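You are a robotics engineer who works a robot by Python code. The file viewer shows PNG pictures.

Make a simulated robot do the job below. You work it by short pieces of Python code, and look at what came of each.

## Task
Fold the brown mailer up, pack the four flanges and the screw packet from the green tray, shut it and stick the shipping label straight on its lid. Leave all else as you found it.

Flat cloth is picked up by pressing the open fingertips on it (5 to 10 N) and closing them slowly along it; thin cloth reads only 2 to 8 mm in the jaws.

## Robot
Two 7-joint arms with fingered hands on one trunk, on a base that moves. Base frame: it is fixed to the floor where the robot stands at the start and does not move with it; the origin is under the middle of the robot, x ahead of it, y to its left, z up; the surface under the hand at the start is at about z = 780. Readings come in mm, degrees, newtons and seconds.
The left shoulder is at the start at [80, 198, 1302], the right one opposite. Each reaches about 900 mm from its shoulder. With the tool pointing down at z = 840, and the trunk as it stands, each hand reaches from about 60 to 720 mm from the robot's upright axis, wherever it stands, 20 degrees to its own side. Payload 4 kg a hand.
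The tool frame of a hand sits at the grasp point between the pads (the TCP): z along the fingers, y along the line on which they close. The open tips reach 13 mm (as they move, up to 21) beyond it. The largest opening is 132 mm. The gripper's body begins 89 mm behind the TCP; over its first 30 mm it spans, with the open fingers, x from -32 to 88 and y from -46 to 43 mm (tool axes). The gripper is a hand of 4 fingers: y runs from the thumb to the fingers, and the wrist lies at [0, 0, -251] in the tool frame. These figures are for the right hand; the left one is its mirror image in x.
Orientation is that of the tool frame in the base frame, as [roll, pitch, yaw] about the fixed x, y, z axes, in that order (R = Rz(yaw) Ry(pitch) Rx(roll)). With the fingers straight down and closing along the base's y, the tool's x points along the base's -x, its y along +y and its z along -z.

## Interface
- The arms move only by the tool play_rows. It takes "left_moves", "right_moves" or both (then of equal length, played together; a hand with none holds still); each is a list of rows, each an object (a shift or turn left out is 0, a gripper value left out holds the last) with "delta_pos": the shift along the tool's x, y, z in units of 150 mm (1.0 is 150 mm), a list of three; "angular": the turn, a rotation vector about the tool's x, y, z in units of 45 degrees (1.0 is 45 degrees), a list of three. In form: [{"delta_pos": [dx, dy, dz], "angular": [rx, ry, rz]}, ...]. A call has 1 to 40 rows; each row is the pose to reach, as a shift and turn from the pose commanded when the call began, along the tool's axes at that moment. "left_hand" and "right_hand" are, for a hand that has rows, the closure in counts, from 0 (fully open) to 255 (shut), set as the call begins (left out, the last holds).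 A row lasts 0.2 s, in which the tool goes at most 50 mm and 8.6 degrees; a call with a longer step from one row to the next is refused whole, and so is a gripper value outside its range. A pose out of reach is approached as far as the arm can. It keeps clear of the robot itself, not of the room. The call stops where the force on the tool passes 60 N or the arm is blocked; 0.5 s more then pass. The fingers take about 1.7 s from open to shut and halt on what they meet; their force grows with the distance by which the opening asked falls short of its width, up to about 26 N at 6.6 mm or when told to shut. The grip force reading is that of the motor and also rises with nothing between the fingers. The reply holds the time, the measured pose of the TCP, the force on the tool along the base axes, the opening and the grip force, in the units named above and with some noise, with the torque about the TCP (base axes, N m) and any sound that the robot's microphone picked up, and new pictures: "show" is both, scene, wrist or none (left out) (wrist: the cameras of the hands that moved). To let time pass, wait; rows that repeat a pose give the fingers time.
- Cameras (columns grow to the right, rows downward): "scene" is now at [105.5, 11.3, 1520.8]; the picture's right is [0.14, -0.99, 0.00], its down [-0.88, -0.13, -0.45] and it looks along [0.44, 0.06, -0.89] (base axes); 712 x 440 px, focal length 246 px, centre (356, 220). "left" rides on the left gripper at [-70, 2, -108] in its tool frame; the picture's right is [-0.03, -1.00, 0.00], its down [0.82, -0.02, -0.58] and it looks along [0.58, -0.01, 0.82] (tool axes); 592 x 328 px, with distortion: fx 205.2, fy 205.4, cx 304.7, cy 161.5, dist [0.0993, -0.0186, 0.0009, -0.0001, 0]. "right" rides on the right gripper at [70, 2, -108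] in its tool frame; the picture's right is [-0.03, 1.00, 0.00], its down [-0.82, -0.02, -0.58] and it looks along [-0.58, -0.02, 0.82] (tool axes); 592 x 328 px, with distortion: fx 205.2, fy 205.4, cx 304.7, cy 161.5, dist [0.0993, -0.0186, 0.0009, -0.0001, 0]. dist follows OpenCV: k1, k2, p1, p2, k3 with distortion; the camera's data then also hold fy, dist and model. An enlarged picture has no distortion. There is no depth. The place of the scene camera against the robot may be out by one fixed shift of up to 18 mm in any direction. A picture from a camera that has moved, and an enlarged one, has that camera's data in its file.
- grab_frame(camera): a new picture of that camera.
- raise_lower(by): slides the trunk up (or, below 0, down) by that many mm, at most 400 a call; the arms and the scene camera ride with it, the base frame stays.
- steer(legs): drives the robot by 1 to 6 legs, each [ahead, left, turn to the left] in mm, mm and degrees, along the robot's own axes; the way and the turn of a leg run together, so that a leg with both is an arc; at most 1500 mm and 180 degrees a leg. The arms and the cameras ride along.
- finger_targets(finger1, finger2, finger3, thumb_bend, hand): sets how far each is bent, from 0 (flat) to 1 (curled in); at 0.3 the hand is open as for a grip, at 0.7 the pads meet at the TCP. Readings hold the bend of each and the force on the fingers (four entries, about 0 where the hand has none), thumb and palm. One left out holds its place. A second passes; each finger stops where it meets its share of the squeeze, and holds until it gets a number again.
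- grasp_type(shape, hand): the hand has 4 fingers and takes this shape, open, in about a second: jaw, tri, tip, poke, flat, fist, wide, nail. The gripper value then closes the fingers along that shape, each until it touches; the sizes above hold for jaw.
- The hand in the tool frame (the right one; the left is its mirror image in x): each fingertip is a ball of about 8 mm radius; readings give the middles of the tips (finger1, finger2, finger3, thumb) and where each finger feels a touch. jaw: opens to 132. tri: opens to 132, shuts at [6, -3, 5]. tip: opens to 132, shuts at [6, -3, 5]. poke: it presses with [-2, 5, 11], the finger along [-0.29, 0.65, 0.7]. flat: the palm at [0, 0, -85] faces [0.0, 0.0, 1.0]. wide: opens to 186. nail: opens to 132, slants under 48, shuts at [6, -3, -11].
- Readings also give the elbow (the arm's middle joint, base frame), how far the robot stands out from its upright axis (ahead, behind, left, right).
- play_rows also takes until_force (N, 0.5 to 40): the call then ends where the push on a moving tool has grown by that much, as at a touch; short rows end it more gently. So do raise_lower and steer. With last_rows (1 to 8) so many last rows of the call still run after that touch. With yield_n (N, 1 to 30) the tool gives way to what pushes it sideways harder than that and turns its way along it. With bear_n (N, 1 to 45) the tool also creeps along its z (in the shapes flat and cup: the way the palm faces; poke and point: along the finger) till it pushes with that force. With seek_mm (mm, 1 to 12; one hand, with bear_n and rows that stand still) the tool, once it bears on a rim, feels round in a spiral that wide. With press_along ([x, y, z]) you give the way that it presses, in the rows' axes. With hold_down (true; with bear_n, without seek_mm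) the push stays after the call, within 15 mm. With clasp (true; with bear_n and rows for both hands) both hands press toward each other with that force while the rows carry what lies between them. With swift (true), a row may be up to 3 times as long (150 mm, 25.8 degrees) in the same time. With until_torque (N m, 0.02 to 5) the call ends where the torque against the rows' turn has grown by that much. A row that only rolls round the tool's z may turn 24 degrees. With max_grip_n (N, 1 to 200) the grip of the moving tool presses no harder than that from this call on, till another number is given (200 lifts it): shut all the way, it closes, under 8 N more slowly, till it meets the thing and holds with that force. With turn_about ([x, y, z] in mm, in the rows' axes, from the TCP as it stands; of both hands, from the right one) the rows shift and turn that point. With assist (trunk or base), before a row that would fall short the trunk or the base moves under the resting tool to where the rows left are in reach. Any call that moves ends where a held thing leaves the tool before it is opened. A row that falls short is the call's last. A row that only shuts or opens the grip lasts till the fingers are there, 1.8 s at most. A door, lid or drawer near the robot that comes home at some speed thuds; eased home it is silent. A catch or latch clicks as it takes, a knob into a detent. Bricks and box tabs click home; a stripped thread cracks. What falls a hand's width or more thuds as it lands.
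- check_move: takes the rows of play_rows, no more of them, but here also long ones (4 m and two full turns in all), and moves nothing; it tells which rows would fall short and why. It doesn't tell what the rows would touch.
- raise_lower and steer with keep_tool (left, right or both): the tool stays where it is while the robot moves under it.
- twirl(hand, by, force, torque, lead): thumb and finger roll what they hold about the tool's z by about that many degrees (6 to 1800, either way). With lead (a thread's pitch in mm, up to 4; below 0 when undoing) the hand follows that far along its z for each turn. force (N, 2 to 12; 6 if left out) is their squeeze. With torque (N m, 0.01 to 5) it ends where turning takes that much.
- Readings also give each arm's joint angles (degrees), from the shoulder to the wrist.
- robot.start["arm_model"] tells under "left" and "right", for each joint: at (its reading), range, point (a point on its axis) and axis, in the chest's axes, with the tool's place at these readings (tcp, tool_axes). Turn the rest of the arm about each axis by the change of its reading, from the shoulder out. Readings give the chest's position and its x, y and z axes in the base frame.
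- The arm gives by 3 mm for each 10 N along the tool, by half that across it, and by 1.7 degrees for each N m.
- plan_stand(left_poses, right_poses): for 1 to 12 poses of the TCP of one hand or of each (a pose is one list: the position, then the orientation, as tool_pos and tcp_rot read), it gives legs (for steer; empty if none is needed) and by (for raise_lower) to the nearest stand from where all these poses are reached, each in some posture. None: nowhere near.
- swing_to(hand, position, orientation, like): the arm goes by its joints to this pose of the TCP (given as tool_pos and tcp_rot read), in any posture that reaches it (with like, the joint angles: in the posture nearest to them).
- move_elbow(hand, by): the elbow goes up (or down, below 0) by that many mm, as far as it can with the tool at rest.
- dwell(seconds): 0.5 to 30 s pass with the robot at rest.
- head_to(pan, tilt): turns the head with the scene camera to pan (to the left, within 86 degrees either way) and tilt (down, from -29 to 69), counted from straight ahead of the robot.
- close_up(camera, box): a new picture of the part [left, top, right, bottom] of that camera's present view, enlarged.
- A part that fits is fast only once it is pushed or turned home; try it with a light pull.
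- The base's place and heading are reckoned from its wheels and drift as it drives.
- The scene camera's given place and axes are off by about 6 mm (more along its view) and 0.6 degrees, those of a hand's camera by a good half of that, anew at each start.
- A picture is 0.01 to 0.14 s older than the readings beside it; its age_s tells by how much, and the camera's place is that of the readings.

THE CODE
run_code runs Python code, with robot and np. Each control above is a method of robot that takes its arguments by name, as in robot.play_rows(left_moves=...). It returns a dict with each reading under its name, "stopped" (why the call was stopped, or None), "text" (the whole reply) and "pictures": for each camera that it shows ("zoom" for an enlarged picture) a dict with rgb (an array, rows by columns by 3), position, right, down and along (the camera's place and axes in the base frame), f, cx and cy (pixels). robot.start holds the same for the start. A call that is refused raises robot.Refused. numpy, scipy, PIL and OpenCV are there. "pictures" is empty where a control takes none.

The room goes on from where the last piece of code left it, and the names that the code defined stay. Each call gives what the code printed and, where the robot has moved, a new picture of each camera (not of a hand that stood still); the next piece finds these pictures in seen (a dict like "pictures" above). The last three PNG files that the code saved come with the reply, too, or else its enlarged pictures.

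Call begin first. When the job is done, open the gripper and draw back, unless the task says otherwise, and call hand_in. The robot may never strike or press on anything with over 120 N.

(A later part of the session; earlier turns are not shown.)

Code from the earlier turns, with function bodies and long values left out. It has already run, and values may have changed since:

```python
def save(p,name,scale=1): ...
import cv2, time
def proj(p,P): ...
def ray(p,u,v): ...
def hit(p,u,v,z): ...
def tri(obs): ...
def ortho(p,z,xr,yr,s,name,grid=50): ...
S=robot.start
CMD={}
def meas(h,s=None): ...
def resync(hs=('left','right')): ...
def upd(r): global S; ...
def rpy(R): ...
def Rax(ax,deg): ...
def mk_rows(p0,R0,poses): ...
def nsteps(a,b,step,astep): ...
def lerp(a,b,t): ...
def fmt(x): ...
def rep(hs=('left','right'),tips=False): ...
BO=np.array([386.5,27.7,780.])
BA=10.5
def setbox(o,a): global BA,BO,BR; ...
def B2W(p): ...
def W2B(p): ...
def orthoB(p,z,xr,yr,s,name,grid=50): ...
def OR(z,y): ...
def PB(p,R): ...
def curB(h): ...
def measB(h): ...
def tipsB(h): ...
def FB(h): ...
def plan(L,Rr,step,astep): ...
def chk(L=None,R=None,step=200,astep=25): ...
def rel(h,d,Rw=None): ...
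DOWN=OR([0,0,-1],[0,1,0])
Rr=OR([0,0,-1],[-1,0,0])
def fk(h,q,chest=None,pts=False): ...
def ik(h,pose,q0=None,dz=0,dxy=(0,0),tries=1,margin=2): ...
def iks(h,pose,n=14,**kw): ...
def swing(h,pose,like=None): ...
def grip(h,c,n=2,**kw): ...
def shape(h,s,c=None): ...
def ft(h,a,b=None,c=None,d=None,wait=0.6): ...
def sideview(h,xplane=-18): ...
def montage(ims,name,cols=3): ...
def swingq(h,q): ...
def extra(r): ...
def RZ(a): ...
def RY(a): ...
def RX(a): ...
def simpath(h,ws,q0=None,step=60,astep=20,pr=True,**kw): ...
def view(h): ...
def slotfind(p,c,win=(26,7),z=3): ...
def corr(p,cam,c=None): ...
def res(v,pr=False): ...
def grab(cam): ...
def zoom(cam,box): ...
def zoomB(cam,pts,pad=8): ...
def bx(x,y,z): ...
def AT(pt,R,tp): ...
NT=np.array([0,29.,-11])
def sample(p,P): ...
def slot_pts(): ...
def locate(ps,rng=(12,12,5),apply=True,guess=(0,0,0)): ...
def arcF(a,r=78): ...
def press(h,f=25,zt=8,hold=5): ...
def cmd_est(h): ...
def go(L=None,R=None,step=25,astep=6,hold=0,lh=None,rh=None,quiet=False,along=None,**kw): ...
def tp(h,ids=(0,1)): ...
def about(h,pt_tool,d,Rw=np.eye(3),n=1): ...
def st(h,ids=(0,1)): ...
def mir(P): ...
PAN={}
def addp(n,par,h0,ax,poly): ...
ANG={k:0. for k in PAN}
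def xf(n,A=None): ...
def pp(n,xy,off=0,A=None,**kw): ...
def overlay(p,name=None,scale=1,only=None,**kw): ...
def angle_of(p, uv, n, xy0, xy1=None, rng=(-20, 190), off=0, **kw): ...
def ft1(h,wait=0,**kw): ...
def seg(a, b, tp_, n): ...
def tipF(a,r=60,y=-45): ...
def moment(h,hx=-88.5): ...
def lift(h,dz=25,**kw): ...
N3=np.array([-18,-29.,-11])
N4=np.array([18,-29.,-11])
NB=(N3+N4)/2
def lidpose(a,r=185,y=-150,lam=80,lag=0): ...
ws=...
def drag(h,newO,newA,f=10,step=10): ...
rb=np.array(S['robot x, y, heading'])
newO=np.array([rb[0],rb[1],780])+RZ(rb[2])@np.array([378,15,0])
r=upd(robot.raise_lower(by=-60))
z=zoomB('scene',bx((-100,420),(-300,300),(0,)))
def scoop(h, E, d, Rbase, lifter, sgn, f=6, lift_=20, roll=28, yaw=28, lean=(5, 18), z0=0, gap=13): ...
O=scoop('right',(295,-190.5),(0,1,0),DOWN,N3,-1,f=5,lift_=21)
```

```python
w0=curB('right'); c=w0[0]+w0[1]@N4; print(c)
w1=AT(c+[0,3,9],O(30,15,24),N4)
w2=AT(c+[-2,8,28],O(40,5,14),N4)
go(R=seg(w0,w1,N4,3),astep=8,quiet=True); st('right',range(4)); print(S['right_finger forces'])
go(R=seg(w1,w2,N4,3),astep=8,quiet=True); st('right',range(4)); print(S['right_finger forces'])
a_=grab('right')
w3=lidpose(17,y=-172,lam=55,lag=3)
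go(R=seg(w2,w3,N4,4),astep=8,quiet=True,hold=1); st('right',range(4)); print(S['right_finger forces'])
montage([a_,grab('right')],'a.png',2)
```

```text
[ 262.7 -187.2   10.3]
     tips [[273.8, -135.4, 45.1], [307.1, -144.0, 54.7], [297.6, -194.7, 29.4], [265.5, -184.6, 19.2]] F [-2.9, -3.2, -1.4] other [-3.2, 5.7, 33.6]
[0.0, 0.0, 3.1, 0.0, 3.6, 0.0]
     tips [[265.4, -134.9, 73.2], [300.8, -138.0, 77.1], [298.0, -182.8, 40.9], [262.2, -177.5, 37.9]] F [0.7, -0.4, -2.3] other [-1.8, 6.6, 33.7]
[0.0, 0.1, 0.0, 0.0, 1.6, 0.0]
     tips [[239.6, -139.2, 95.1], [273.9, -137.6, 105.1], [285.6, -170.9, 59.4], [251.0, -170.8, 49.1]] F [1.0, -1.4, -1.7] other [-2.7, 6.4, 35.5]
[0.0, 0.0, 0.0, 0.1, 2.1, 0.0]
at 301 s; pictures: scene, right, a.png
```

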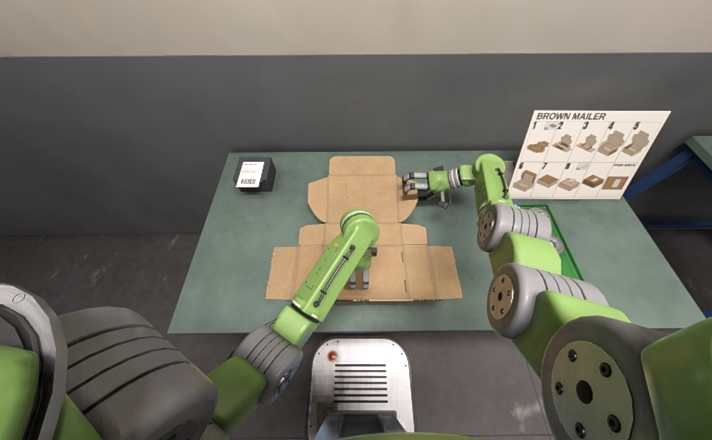

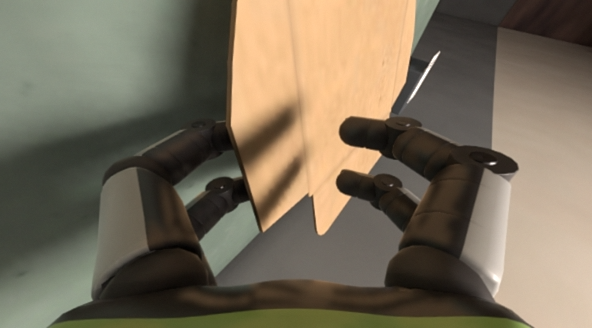

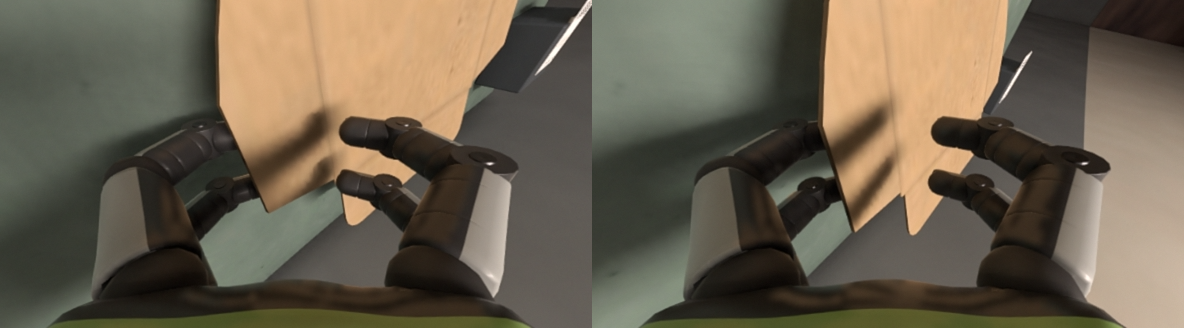

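```python
def momB(h,ids=(2,3)):
    c=tipsB(h)[list(ids)].mean(0)-[88.5,0,1.5]; F=-FB(h); return -(c[2]*F[0]-c[0]*F[2])
for a,y,lam in [(22,-150,72),(32,-132,82),(48,-128,85),(64,-128,85),(80,-128,85)]:
    w=lidpose(a,y=y,lam=lam,lag=5)
    go(R=seg(curB('right'),w,NB,4),astep=8,quiet=True,hold=2); print(a,round(momB('right')),fmt(FB('right')),S['right_finger forces'],fmt(FB('left')),S['right_joint angles'])
overlay(grab('scene'),'a.png',2,B=85,lid=-8)
```

```text
>> None | right hand out of reach, approached as far as the arm can: row 3 (row 3: the arm is stretched; short by 5.0 mm and 4.0 degrees)
22 524 [1.9, -1.4, -2.3] [0.0, 0.0, 0.0, 0.1, 2.7, 0.0] [-4.6, 7.1, 35.0] [18.1, 50.6, -0.4, 14.7, 97.4, -108.5, -99.9]
  >> None | right hand out of reach, approached as far as the arm can: row 3 (row 3: the arm is stretched; short by 12.0 mm and 5.0 degrees)
32 340 [1.7, -2.7, -1.2] [0.0, 0.1, 0.1, 0.0, 2.9, 0.0] [-4.1, 6.3, 34.9] [18.8, 51.6, -3.1, 14.0, 108.0, -115.6, -103.7]
48 409 [1.5, -0.9, -1.6] [0.0, 0.1, 0.1, 0.1, 2.0, 0.0] [-3.8, 5.9, 35.4] [20.2, 29.0, 8.0, 36.4, 130.0, -133.0, -102.8]
64 316 [1.4, 1.0, -1.1] [0.1, 0.0, 0.1, 0.0, 1.7, 0.0] [-1.9, 4.2, 35.7] [22.5, 11.6, 17.5, 54.4, 137.8, -138.7, -103.8]
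80 235 [1.1, -0.9, -1.0] [0.1, 0.1, 0.0, 0.0, 1.5, 0.0] [-3.0, 4.9, 35.6] [25.7, -0.5, 21.3, 67.1, 144.1, -143.5, -111.3]
at 308 s; pictures: scene, right, a.png
```

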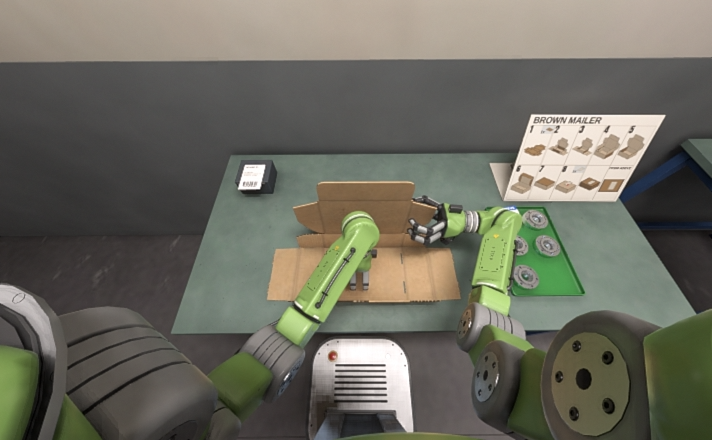

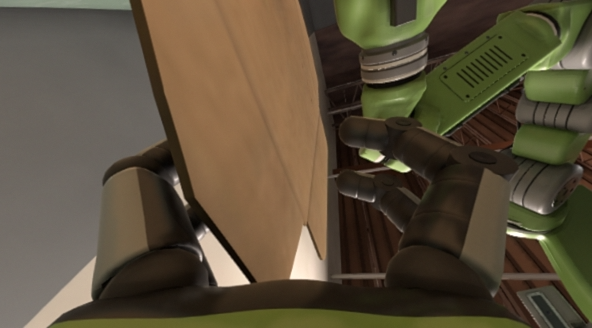

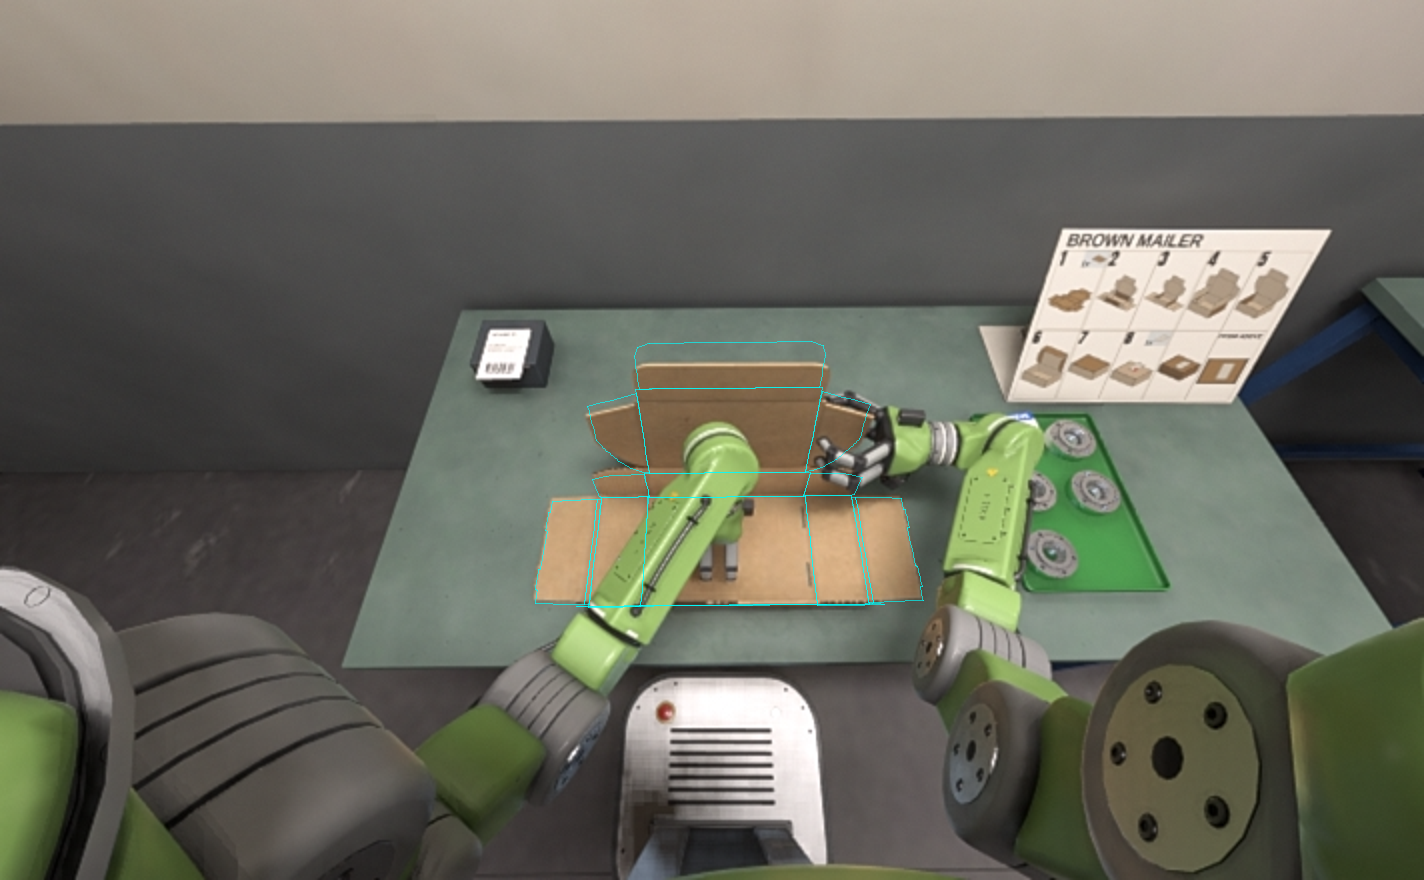

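```python
w=lidpose(55,y=-128,lam=85,lag=5); go(R=seg(curB('right'),w,NB,5),astep=8,quiet=True,hold=2); print(S['right_finger forces'])
lift('left',25)
go(L=[([0,120,40],Rr),([0,262,40],Rr),([0,262,28],Rr)]); press('left',30)
z=zoomB('scene',bx((-100,200),(-220,220),(0,)))
locate([grab('left'),z],rng=(8,4,3))
def lidpose(a,r=185,y=-150,lam=80,lag=0,yaw=0):
    c=np.array([88.5+r*np.cos(np.radians(a)),y,1.5+r*np.sin(np.radians(a))])
    return AT(c,RZ(yaw)@RY(-(a-lag))@RX(lam)@DOWN,NB)
ws=[lidpose(80,y=-128,lam=85,lag=5),lidpose(100,y=-128,lam=90,lag=10,yaw=-5),lidpose(120,y=-128,lam=95,lag=18,yaw=-10),lidpose(140,y=-128,lam=100,lag=25,yaw=-15)]
for w in ws: print(fmt(w[0]),np.round(w[1][:,2],2),'wrist',fmt(w[0]-251*w[1][:,2]),'cam',fmt(w[0]+w[1]@[88,0,-100]))
simpath('right',ws); chk(R=ws)
overlay(z,'a.png',1.6,B=52,lid=3)
```

```text
[0.1, 0.0, 0.0, 0.1, 0.6, 0.0]
  (resync left 6.0 0.3 )
left: box [-0.8, 263.1, 27.0] F [0.7, 0.5, 0.1] z [-0.0, 0.0, -1.0] y [-1.0, 0.0, 0.0] w 102.3 ff [0.0, 0.0, 0.1, 0.0, 0.1, 0.0]
  >> touch row 6 (
left: box [1.3, 263.6, 16.0] F [-3.8, 0.1, 29.4] z [0.0, 0.0, -1.0] y [-1.0, 0.01, -0.0] w 103.9 ff [11.5, 6.2, 13.1, 0.1, 0.0, 0.0]
   tips [[-59.3, 282.4, 11.3], [-59.6, 245.5, 11.0], [60.4, 245.2, 11.9], [60.8, 281.8, 10.3]] J [12.2, -28.1, 36.6, 91.7, 43.6, -124.5, -148.4] elb [-300.8, 202.8, 251.5]
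locate [-19.3   6.2  -5.2] score 58.5
[93.6, -114.5, 190.9] [ 0.1  1.  -0. ] wrist [72.5, -364.6, 196.6] cam [62.5, -214.1, 108.2]
[28.4, -114.5, 183.7] [ 0.1  1.  -0. ] wrist [6.6, -364.6, 183.7] cam [19.7, -214.1, 95.7]
[-31.3, -114.6, 155.5] [ 0.1  1.  -0. ] wrist [-53.6, -364.6, 160.1] cam [-22.2, -217.4, 71.2]
[-78.4, -115.3, 107.5] [ 0.1  1.  -0.1] wrist [-104.2, -364.2, 126.0] cam [-52.8, -224.1, 35.1]
   right [93.6, -114.5, 190.9] err 0.0 [  29.   -9.   22.   76.  143. -141. -111.]
   right [28.4, -114.5, 183.7] err 0.0 [  34.  -20.   23.   85.  153. -153. -118.]
   right [-31.3, -114.6, 155.5] err 0.0 [  41.  -52.   82.   34.  146. -162. -150.]
   right [-78.4, -115.3, 107.5] err 9.8 [  48.  -56.   77.   38.  136. -162. -170.]
right hand would fall short: row 4, 5 (row 4: the arm would meet the robot's body; short by 21.0 mm and 4.0 degrees; the last pose is in reach with the trunk moved by 50.0 mm; with assist the robot looks for a place from which the rows are in reach)
right fingertips at the last pose, as now bent (base frame): [[254.0, -98.0, 862.0], [239.0, -96.0, 894.0], [290.0, -93.0, 918.0], [306.0, -95.0, 885.0]]
at 317 s; pictures: scene, right, left, a.png
```

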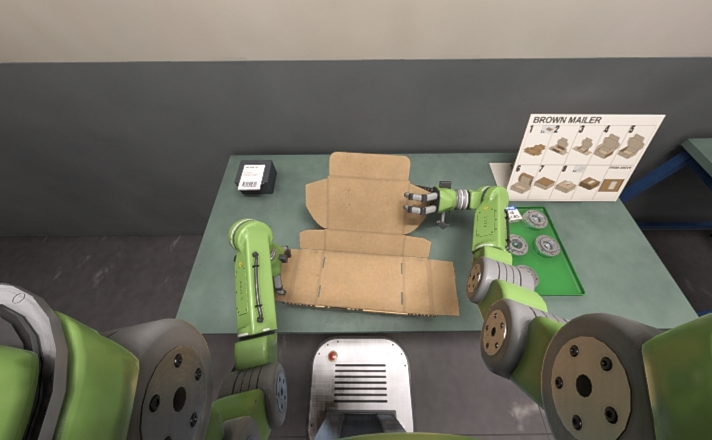

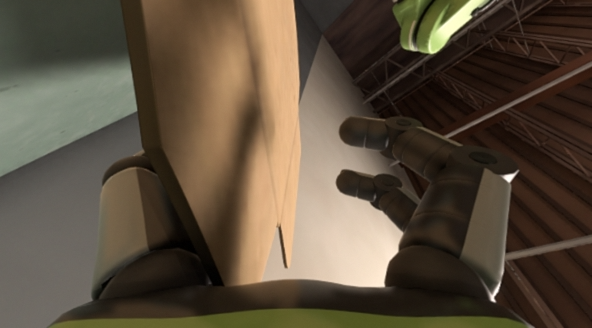

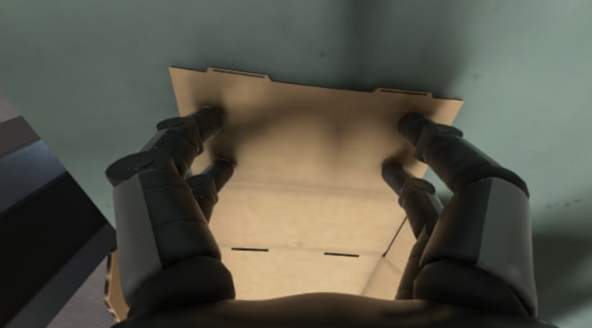

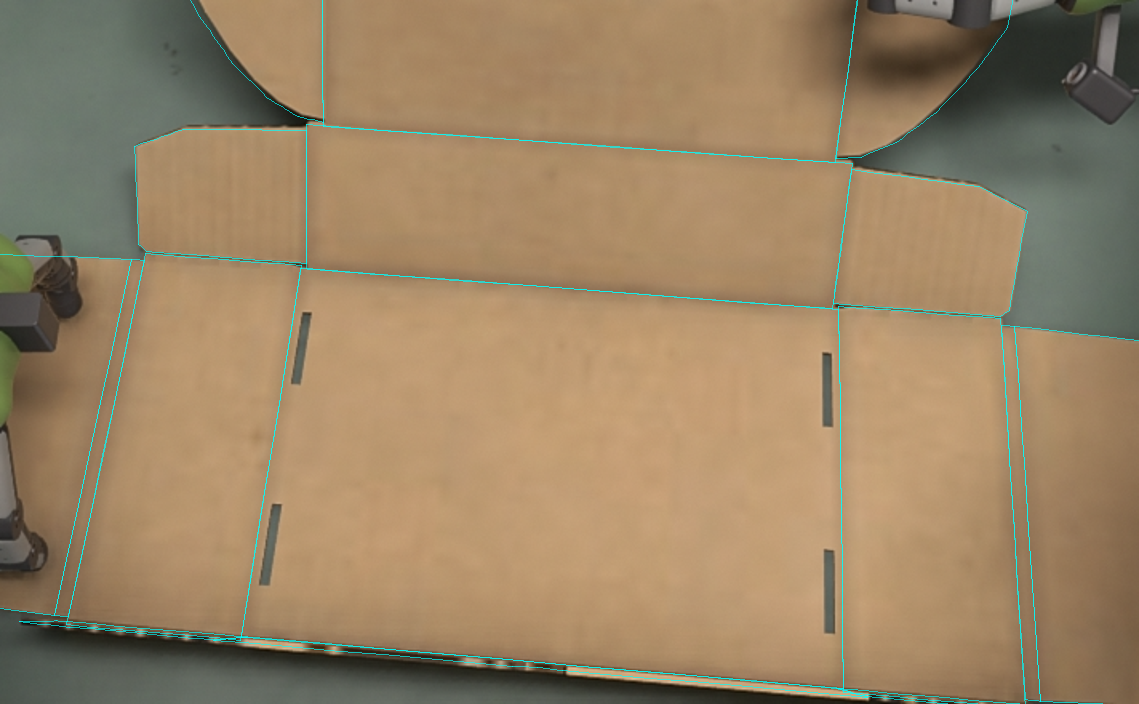

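```python
ANG.update(B=52,lid=3)
print(fmt(W2B(S['robot x, y, heading'][:2]+[780])),S['robot x, y, heading'][2]-BA)
def handpts(h,pose,tips=None):
    # sphere model of the hand in box frame: (centre, radius)
    p,R=pose; m=1 if h=='right' else -1; out=[]
    tips=np.array(S[h+'_fingertips'] if tips is None else tips,float)
    for t in tips:
        sy=np.sign(t[1]) if abs(t[1])>3 else 1; y=abs(t[1])
        if t[2]<-4 and y<45: j3=(y+21,t[2]-7); j2=(min(64,y+37),-50)
        else:
            j3=(np.interp(y,[8,39,74,103],[26,53,73,92]),np.interp(y,[8,39,74,103],[-8,-11,-15,-30])); j2=(np.interp(y,[8,39,74,103],[41,57,60,69]),np.interp(y,[8,39,74,103],[-39,-46,-49,-56]))
        ch=[np.array([t[0],sy*a,b]) for a,b in [(y,t[2]),j3,j2,(30,-92)]]
        for a,b,n in zip(ch[:-1],ch[1:],(3,4,5)):
            out+=[(a+(b-a)*s,8.5) for s in np.arange(n)/n]
    for x in (-18,18):
        for y in (-28,0,28):
            for z in (-108,-130): out.append((np.array([x,y,z]),18))
    out+=[(np.array([0,0,z]),32) for z in (-165,-195,-225)]+[(np.array([0,0,-255]),48)]
    out+=[(np.array([m*75,2,-113]),17),(np.array([m*50,2,-125]),8)]+[(np.array([-m*44,0,z]),10) for z in (-113,-130)]
    return np.array([p+R@c for c,r in out]),np.array([r for c,r in out])
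def pandist(n,P,**kw):
    R,t=xf(n,{**ANG,**kw}); Q=(P-t)@R; poly=PAN[n][3][:,:2].astype(np.float32)
    d2=np.array([max(0,-cv2.pointPolygonTest(poly,(float(q[0]),float(q[1])),True)) for q in Q])
    return np.hypot(d2,Q[:,2])-1.5
def clear(h,pose,tips=None,lim=12,**kw):
    P,r=handpts(h,pose,tips); out={}
    for n in PAN:
        d=pandist(n,P,**kw)-r
        if d.min()<lim: out[n]=(round(float(d.min())),int(d.argmin()))
    if (P[:,2]-r).min()<lim: out['table']=round(float((P[:,2]-r).min()))
    return out
ws=[lidpose(80,r=195,y=-125,lam=90,lag=5),lidpose(100,r=200,y=-122,lam=98,lag=5),lidpose(120,r=205,y=-120,lam=108,lag=10),lidpose(140,r=205,y=-120,lam=118,lag=12)]
for w,a in zip(ws,(80,100,120,140)): print(clear('right',w,B=a-6,lid=14),'wrist',fmt(w[0]-251*w[1][:,2]))
for dz,d in [(0,(-80,-100)),(60,(-80,-100)),(0,(-130,-130))]:
    print(dz,d); simpath('right',ws,dz=dz,dxy=d); simpath('left',[curB('left')],dz=dz,dxy=d)
```

```text
[-345.2, -28.9, 0.0] 4.575183888626011
{'lid': (-6, 36), 'wR': (-6, 36)} wrist [94.3, -365.0, 201.0]
{'lid': (-6, 36), 'wR': (-6, 36)} wrist [58.4, -363.7, 198.9]
{'lid': (-7, 36), 'wR': (-6, 36)} wrist [29.8, -357.2, 195.0]
{'F': (11, 0), 'lid': (-7, 36), 'eFR': (-2, 3), 'wR': (-6, 36)} wrist [0.1, -345.5, 186.9]
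0 (-80, -100)
   right [94.3, -114.0, 201.0] err 0.0 [  11.    7.   17.   64.  130. -118. -128.]
   right [23.6, -115.1, 195.8] err 0.0 [  11.   -0.   18.   72.  137. -132. -138.]
   right [-43.1, -118.5, 168.4] err 0.0 [  11.   -6.   19.   77.  143. -148. -142.]
   right [-92.8, -123.9, 114.3] err 0.0 [   9.  -10.   16.   83.  137. -155. -158.]
   left [-2.3, 258.2, 7.2] err 0.0 [  23.   -3.   29.   72.   41. -121. -161.]
60 (-80, -100)
   right [94.3, -114.0, 201.0] err 0.0 [  11.   15.    7.   54.  128. -118. -140.]
   right [23.6, -115.1, 195.8] err 0.0 [  11.    7.    8.   63.  134. -131. -150.]
   right [-43.1, -118.5, 168.4] err 0.0 [  11.    1.    9.   69.  136. -144. -156.]
   right [-92.8, -123.9, 114.3] err 7.5 [   9.    6.  -12.   86.  128. -150. -170.]
   left [-2.3, 258.2, 7.2] err 0.0 [  23.    1.   21.   65.   34. -106. -169.]
0 (-130, -130)
   right [94.3, -114.0, 201.0] err 0.0 [   6.   21.    8.   55.  126. -112. -135.]
   right [23.6, -115.1, 195.8] err 0.0 [   6.   13.   10.   65.  132. -124. -145.]
   right [-43.1, -118.5, 168.4] err 0.0 [   6.    6.   11.   71.  135. -138. -151.]
   right [-92.8, -123.9, 114.3] err 0.0 [   4.    2.   10.   77.  128. -143. -166.]
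   left [-2.3, 258.2, 7.2] err 0.0 [  23.   11.   23.   61.   38. -115. -165.]
at 317 s; pictures: none, as the robot has not moved
```

```python
r=upd(robot.steer(legs=[[-95,-90,0]],keep_tool='both')); print(r['stopped'],extra(r),S['robot x, y, heading'])
for h in ('left','right'): CMD[h]=cmd_est(h)
rep(tips=True)
z=zoomB('scene',bx((-100,200),(-220,220),(0,)))
locate([grab('left'),z],rng=(8,4,3))
ws=[lidpose(65,r=190,y=-127,lam=87,lag=5),lidpose(80,r=195,y=-125,lam=90,lag=5),lidpose(100,r=202,y=-122,lam=98,lag=5),lidpose(120,r=210,y=-120,lam=108,lag=10),lidpose(134,r=212,y=-120,lam=120,lag=12)]
chk(R=ws)
```

```text
None cut short: leg 1 [-55.6, -113.8, 12.6]
left: box [-4.0, 259.0, 15.5] F [-6.2, -3.4, 28.4] z [-0.01, 0.0, -1.0] y [-1.0, -0.09, 0.01] w 104.9 ff [7.4, 7.6, 2.6, 0.1, 10.8, 0.0]
   tips [[-66.3, 272.0, 11.4], [-62.9, 235.3, 10.9], [60.2, 246.6, 11.5], [52.6, 281.7, 10.1]] J [19.8, -10.2, 33.3, 76.3, 42.8, -123.8, -156.3] elb [-282.0, 131.6, 252.3]
right: box [203.0, -103.3, 170.8] F [-0.0, -0.2, 0.6] z [-0.02, 1.0, -0.06] y [-0.77, 0.02, 0.64] w 41.0 ff [0.1, 0.0, 0.0, 0.1, 0.3, 0.0]
   tips [[170.6, -114.4, 175.2], [192.0, -111.9, 203.8], [236.4, -113.6, 166.9], [213.6, -115.4, 139.4]] J [11.4, 42.7, -1.0, 26.4, 123.8, -118.1, -122.6] elb [-58.7, -319.8, 333.6]
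locate [-0.9  0.8  0.1] score 65.8
every row is in reach
right fingertips at the last pose, as now bent (base frame): [[264.0, -119.0, 894.0], [244.0, -122.0, 924.0], [282.0, -88.0, 950.0], [301.0, -85.0, 920.0]]
at 320 s; pictures: scene, 373_zoom.png
```

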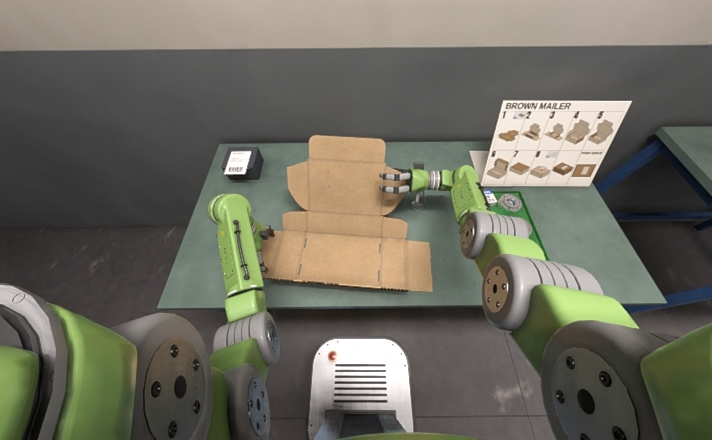

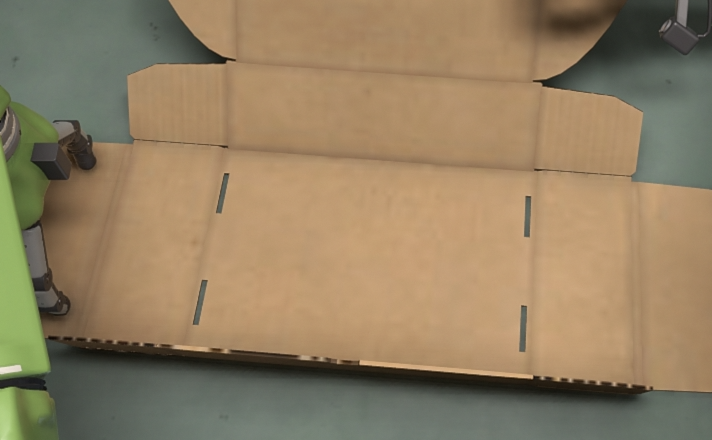

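```python
def gseg(h,w,tp_,n=4,**kw):
    kw.setdefault('astep',8); kw.setdefault('quiet',True)
    return go(**{'L' if h=='left' else 'R':seg(curB(h),w,np.array(tp_,float),n)},**kw)
for w in ws:
    gseg('right',w,NB,5,hold=2); print(round(momB('right')),fmt(FB('right')),S['right_finger forces'],fmt(FB('left')),S['right_joint angles'])
pl=grab('left'); ps=zoomB('scene',bx((-180,200),(-220,220),(0,250)))
overlay(pl,'a.png',2,B=128,lid=14); overlay(ps,'b.png',1.6,B=128,lid=14)
```

```text
297 [1.2, 0.0, -1.1] [0.1, 0.0, 0.0, 0.0, 0.9, 0.0] [2.2, -2.2, 28.8] [13.6, 12.9, 15.2, 56.4, 127.7, -118.7, -115.3]
  (resync right 4.8 0.2 )
-43 [-0.4, 0.5, -1.3] [0.0, 0.0, 0.0, 0.0, 1.3, 0.0] [6.5, 0.9, 28.0] [14.4, 3.4, 18.0, 67.2, 132.7, -123.8, -123.2]
49 [0.1, -0.4, 0.6] [0.0, 0.0, 0.0, 0.0, 1.1, 0.0] [5.3, -0.7, 30.6] [15.7, -3.0, 18.8, 73.8, 143.5, -140.4, -131.6]
105 [0.6, 0.2, -0.1] [0.0, 0.0, 0.0, 0.1, 1.2, 0.0] [3.6, -0.6, 32.2] [15.7, -10.0, 21.6, 78.4, 156.9, -163.4, -128.8]
213 [0.6, 0.9, 0.8] [0.0, 0.0, 0.0, 0.1, 1.5, 0.0] [2.6, 0.1, 32.1] [13.5, -29.9, 68.8, 37.3, 138.9, -165.0, -159.0]
at 331 s; pictures: scene, right, left, a.png, b.png
```

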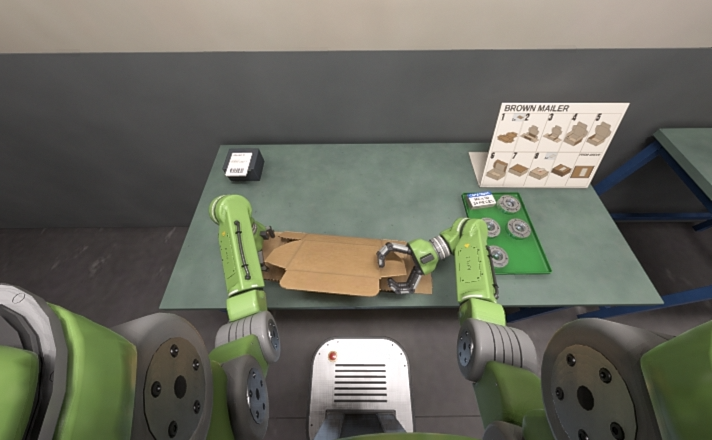

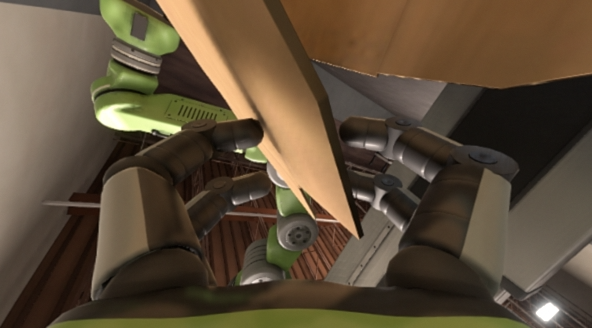

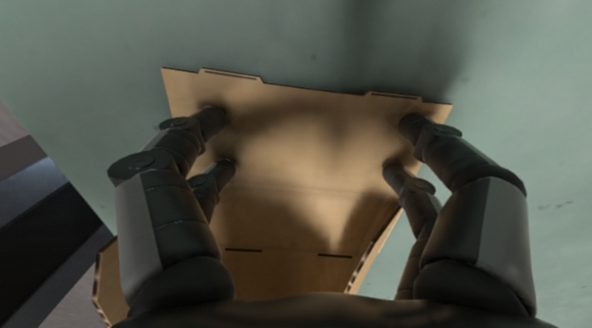

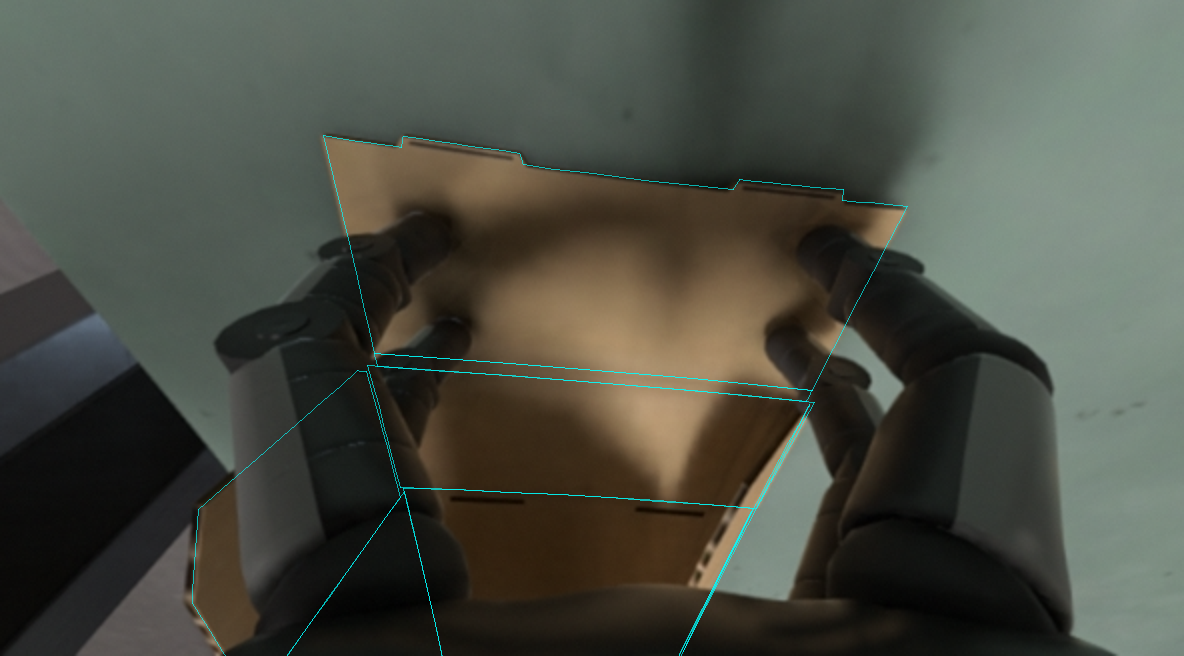

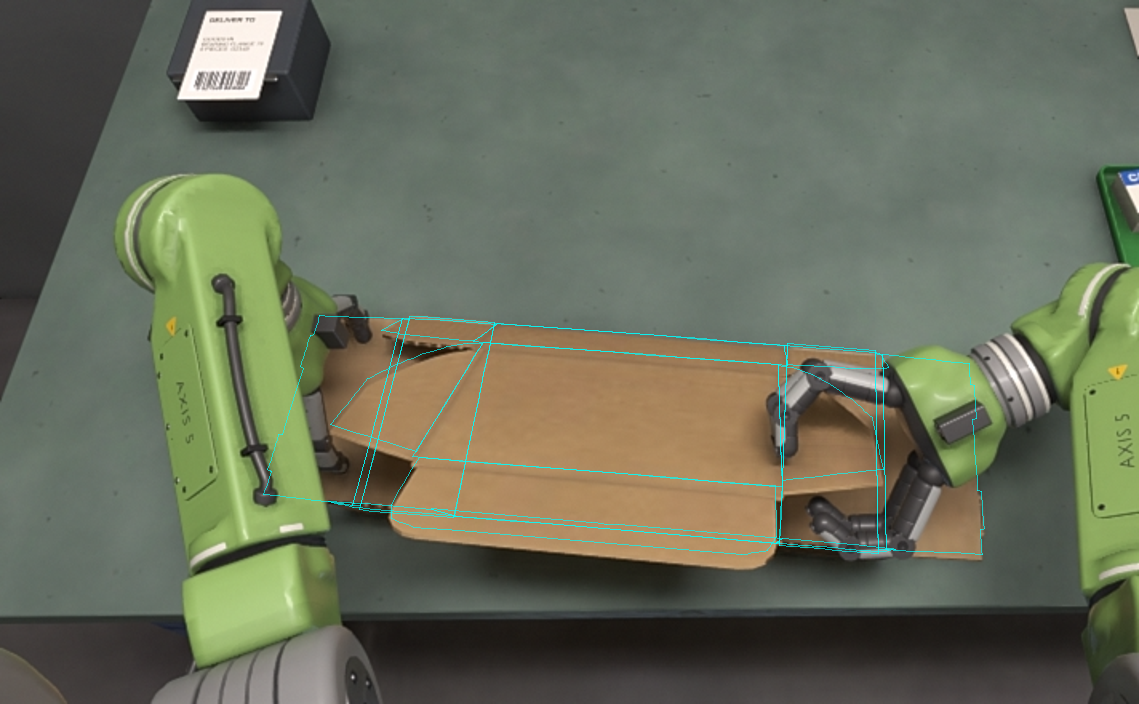

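```python
for w in [ws[3],ws[2],lidpose(88,r=198,y=-124,lam=92,lag=3)]:
    gseg('right',w,NB,5,hold=2); print(fmt(FB('right')),S['right_finger forces'])
pl=grab('left'); ps=zoomB('scene',bx((-120,200),(-220,220),(0,300)))
locate([pl,ps],rng=(4,2,1.5))
overlay(pl,'a.png',2,B=95,lid=0); overlay(ps,'b.png',1.6,B=95,lid=0)
```

```text
[0.3, 0.2, 0.8] [0.1, 0.0, 0.1, 0.0, 0.8, 0.0]
[-0.2, -0.2, 0.3] [0.0, 0.1, 0.0, 0.0, 0.2, 0.0]
[0.7, 0.2, -0.2] [0.1, 0.0, 0.0, 0.1, 0.0, 0.0]
locate [-3.  -0.1 -0.5] score 58.6
at 336 s; pictures: scene, right, a.png, b.png
```

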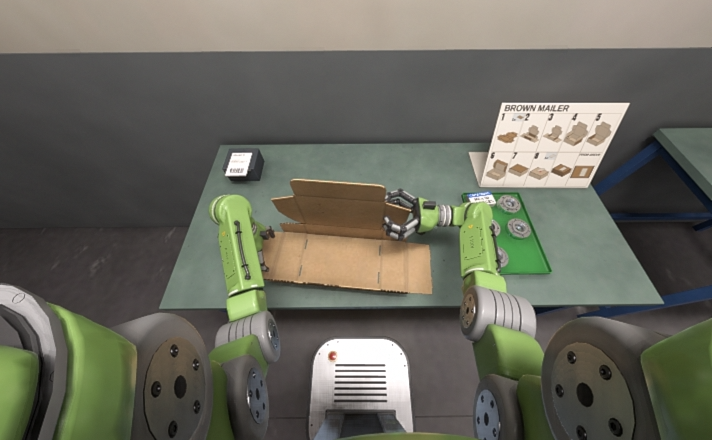

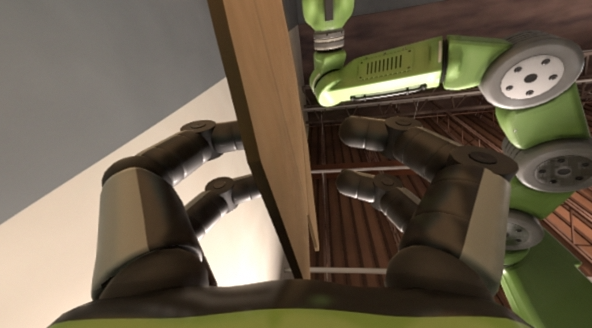

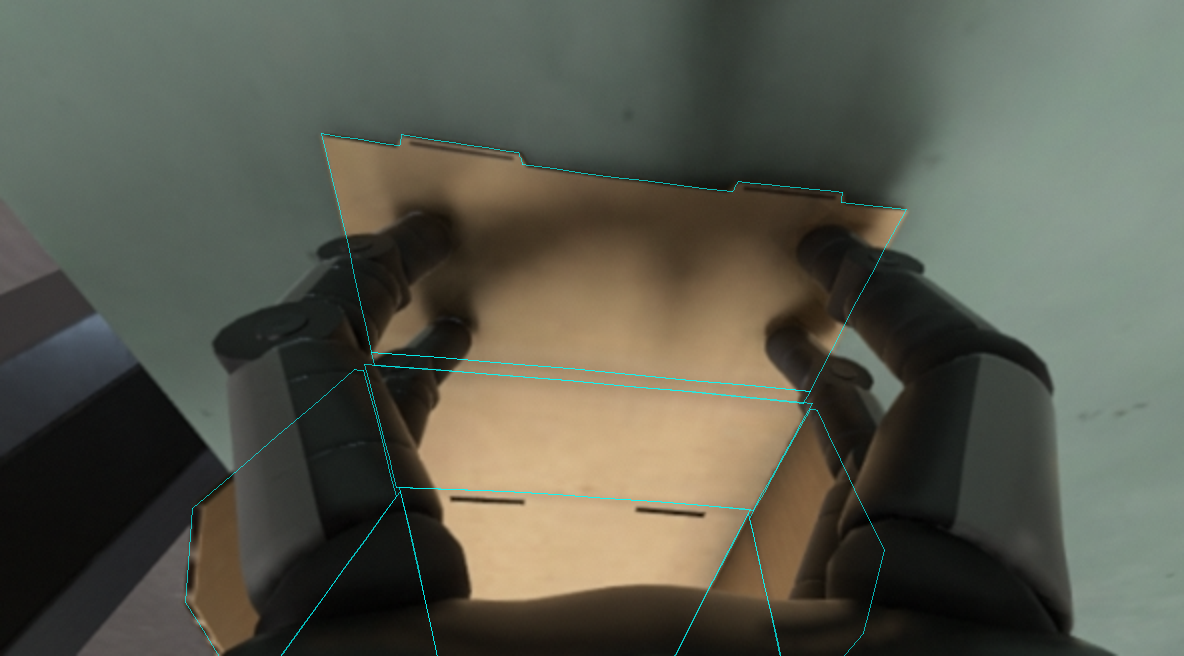

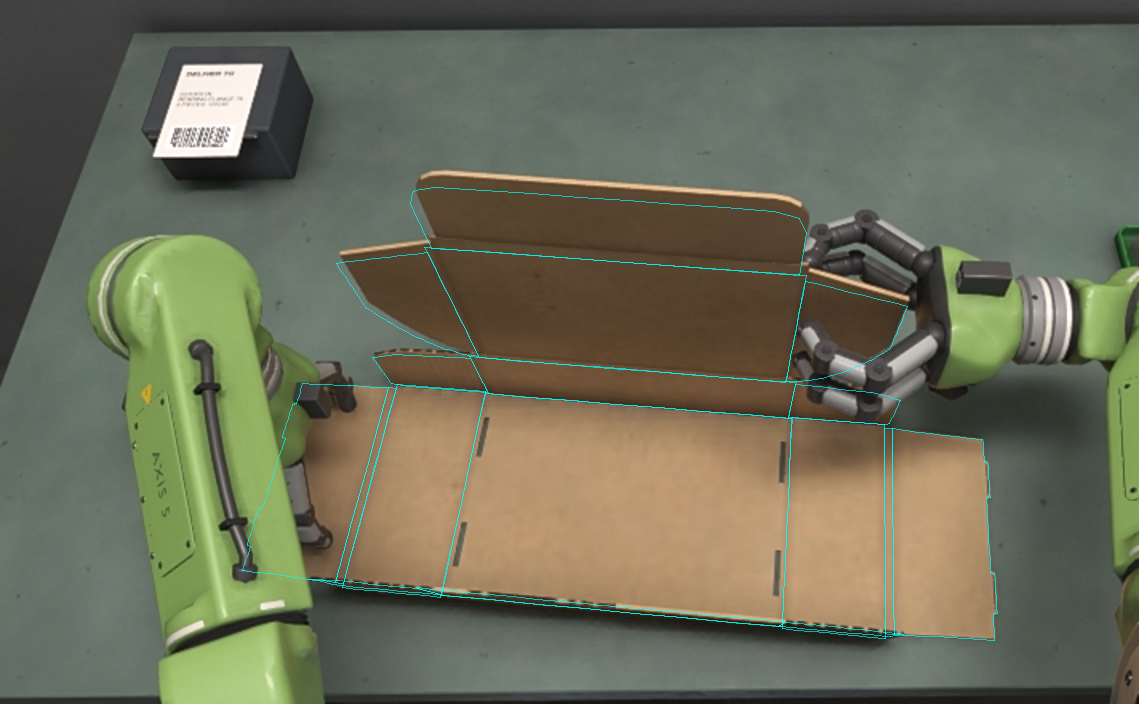

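```python
go(R=rel('right',[8,-100,0]),quiet=True)
def edgefit(ps,n,segs,rng,**kw):
    # angle of crease n that best puts the given flat edges (panel,xy0,xy1) on image edges
    best=[]
    G=[]
    for p in ps:
        g=cv2.GaussianBlur(p['rgb'].astype(np.float32),(0,0),1.5); m=np.sqrt((cv2.Sobel(g,-1,1,0)**2+cv2.Sobel(g,-1,0,1)**2).sum(2)); G.append(cv2.GaussianBlur(m,(0,0),1.5))
    for a in np.arange(rng[0],rng[1],.25):
        sc=0
        for p,m in zip(ps,G):
            P=np.concatenate([pp(k,np.linspace(x0,x1,25),**{**kw,n:a}) for k,x0,x1 in segs])
            uv=np.nan_to_num(proj(p,B2W(P)),nan=-9).astype(np.float32)
            sc+=np.sqrt(cv2.remap(m,uv[None,:,0],uv[None,:,1],cv2.INTER_LINEAR)).mean()
        best.append((sc,a))
    return max(best)[1]
ANG.update(B=93,lid=0)
segB=[('tuck',(412,-90),(412,90))]; segF=[('F',(-166.5,-130),(-166.5,130)),('eFR',(-164,-130),(-160,-190))]
for k in range(4):
    ps=zoomB('scene',bx((-120,200),(-220,220),(0,330)))
    print(S['time'],edgefit([ps],'B',segB,(70,100)),edgefit([ps],'F',segF,(60,100)))
    if k<3: upd(robot.dwell(seconds=[5,15,30][k]))
overlay(ps,'b.png',1.6,B=edgefit([ps],'B',segB,(70,100)),F=edgefit([ps],'F',segF,(60,100)))
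```

```text
337.8 93.5 77.75
342.8 93.5 77.75
357.8 93.5 77.75
387.8 93.5 77.75
at 388 s; pictures: scene, right, b.png
```

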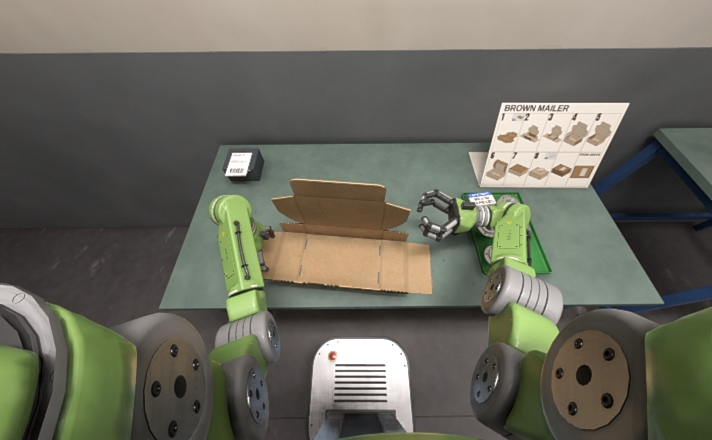

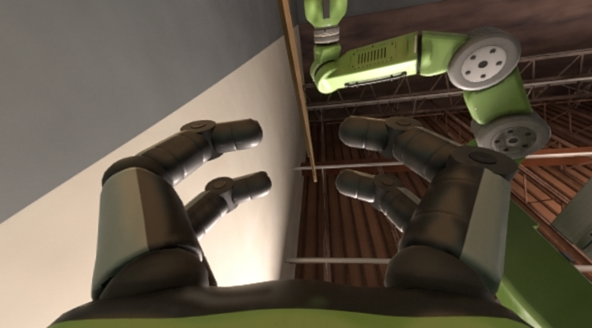

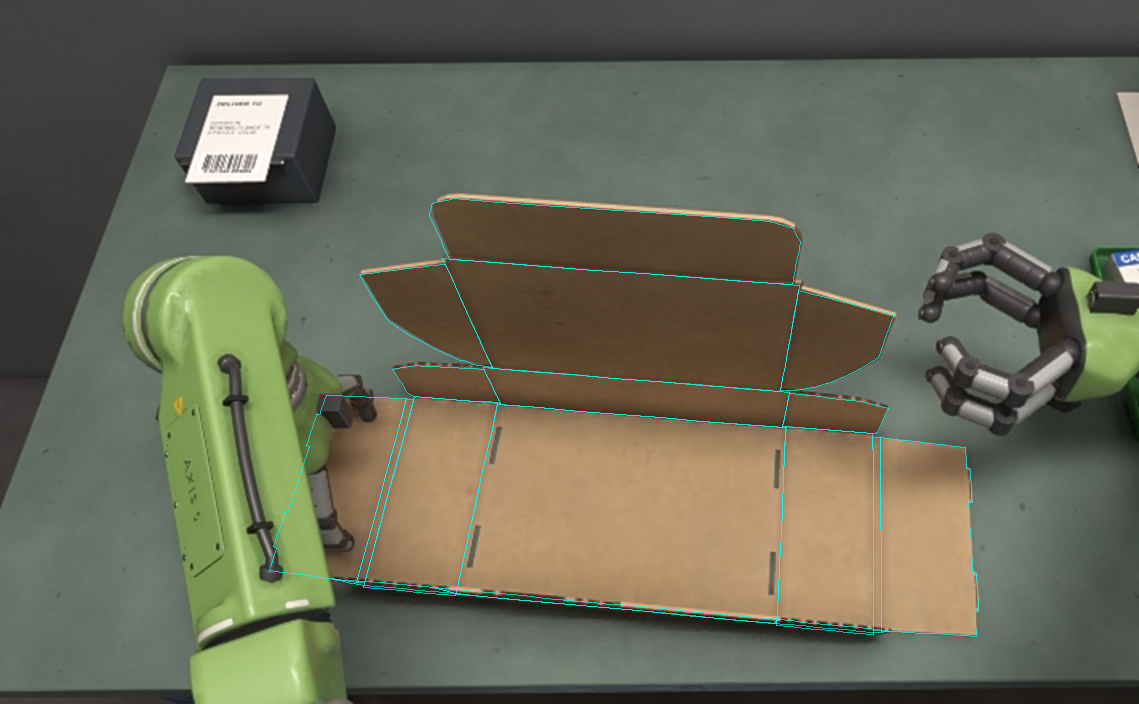

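```python
ANG.update(B=93.5,F=78)
print(fmt(W2B(S['robot x, y, heading'][:2]+[780])),S['robot x, y, heading'][2]-BA)
Rf=RY(-8)@Rr
ws=[([-10,-220,170],RX(45)@Rr),([-70,-120,120],Rf),AT(tipF(66,y=55)+[0,0,55],Rf,NT),AT(tipF(66,y=55),Rf,NT)]
ws2=[AT(tipF(a,y=55),Rf,NT) for a in (80,95,110,122,130)]
simpath('right',ws+ws2[-1:]); chk(R=ws+ws2)
for w in ws: print(clear('right',w))
print(clear('right',ws2[-1],F=130))
```

```text
[-403.5, -100.7, 0.0] 5.293875119638085
   right [-10.0, -220.0, 170.0] err 0.0 [  24.  -42.   74.   70.  105. -146. -125.]
   right [-70.0, -120.0, 120.0] err 0.0 [ -36.  -45.   64.   91.   42. -131.  -93.]
   right [-91.0, 55.0, 99.9] err 0.0 [ -57.  -16.   58.   63.   38. -127.  -74.]
   right [-91.0, 55.0, 44.9] err 0.0 [ -57.  -14.   50.   61.   31. -115.  -80.]
   right [-27.4, 55.0, 46.1] err 0.0 [ -50.   -5.   46.   56.   30. -113.  -88.]
every row is in reach
right fingertips at the last pose, as now bent (base frame): [[271.0, 65.0, 832.0], [266.0, 101.0, 832.0], [323.0, 108.0, 840.0], [327.0, 73.0, 840.0]]
{}
{}
{}
{'F': (10, 0)}
{'F': (-2, 0)}
at 388 s; pictures: scene
```

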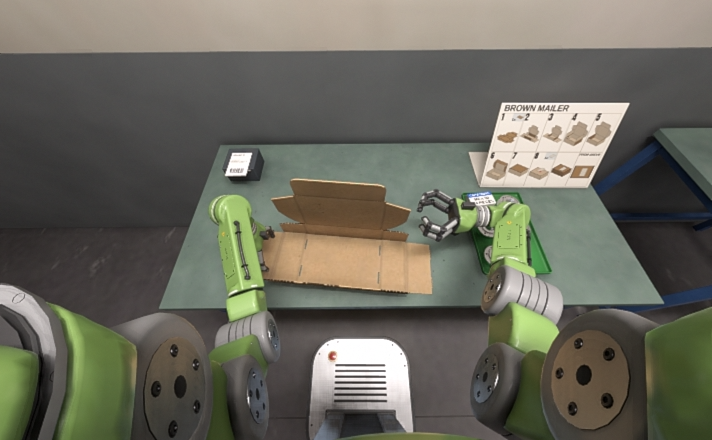

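```python
go(R=rel('right',[0,-20,0]),quiet=True)
go(R=ws[:2],step=30,astep=8)
r=upd(robot.steer(legs=[[-30,90,0]],keep_tool='both')); print(r['stopped'],extra(r),S['robot x, y, heading'])
for h in ('left','right'): CMD[h]=cmd_est(h)
locate([grab('left'),grab('right')],rng=(8,4,3))
go(R=ws[2:],hold=1)
go(R=ws2,step=10,hold=3); print(round(moment('right')))
p1=grab('right')
go(R=[AT(tipF(a,y=55),Rf,NT) for a in (115,100,85,78)],step=10,hold=4,quiet=True); print(S['right_finger forces'])
p2=grab('right'); locate([grab('left'),p2],rng=(4,2,1.5))
print(edgefit([p2],'F',[('F',(-166.5,-50),(-166.5,100))],(70,110)))
montage([overlay(p1,None,1.5,F=130),overlay(p2,None,1.5,F=92)],'a.png',2)
```

```text
>> stopped in row 8 (right hand): the arm was blocked (arm near the robot's body); the commanded pose is now the measured one | 
right: box [-15.2, -211.6, 164.0] F [1.3, -0.2, 0.0] z [0.01, 0.65, -0.76] y [-1.0, 0.0, -0.01] w 41.2 ff [0.1, 0.1, 0.1, 0.1, 0.0, 0.0]
None  [-105.6, -34.5, 12.9]
locate [-1.5  1.4 -0.1] score 41.0
right: box [-90.9, 56.0, 43.7] F [0.1, 0.1, -1.4] z [0.14, 0.01, -0.99] y [-0.99, 0.0, -0.14] w 41.2 ff [0.0, 0.0, 0.1, 0.1, 0.0, 0.0]
right: box [-27.7, 55.2, 45.2] F [-4.7, 0.6, 2.4] z [0.14, 0.0, -0.99] y [-0.99, 0.0, -0.14] w 41.8 ff [2.1, 2.6, 0.0, 0.0, 0.1, 0.0]
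307
[0.0, 0.1, 0.1, 0.0, 0.0, 0.0]
locate [2.7 0.2 0.6] score 35.7
93.75
at 403 s; pictures: scene, right, a.png
```

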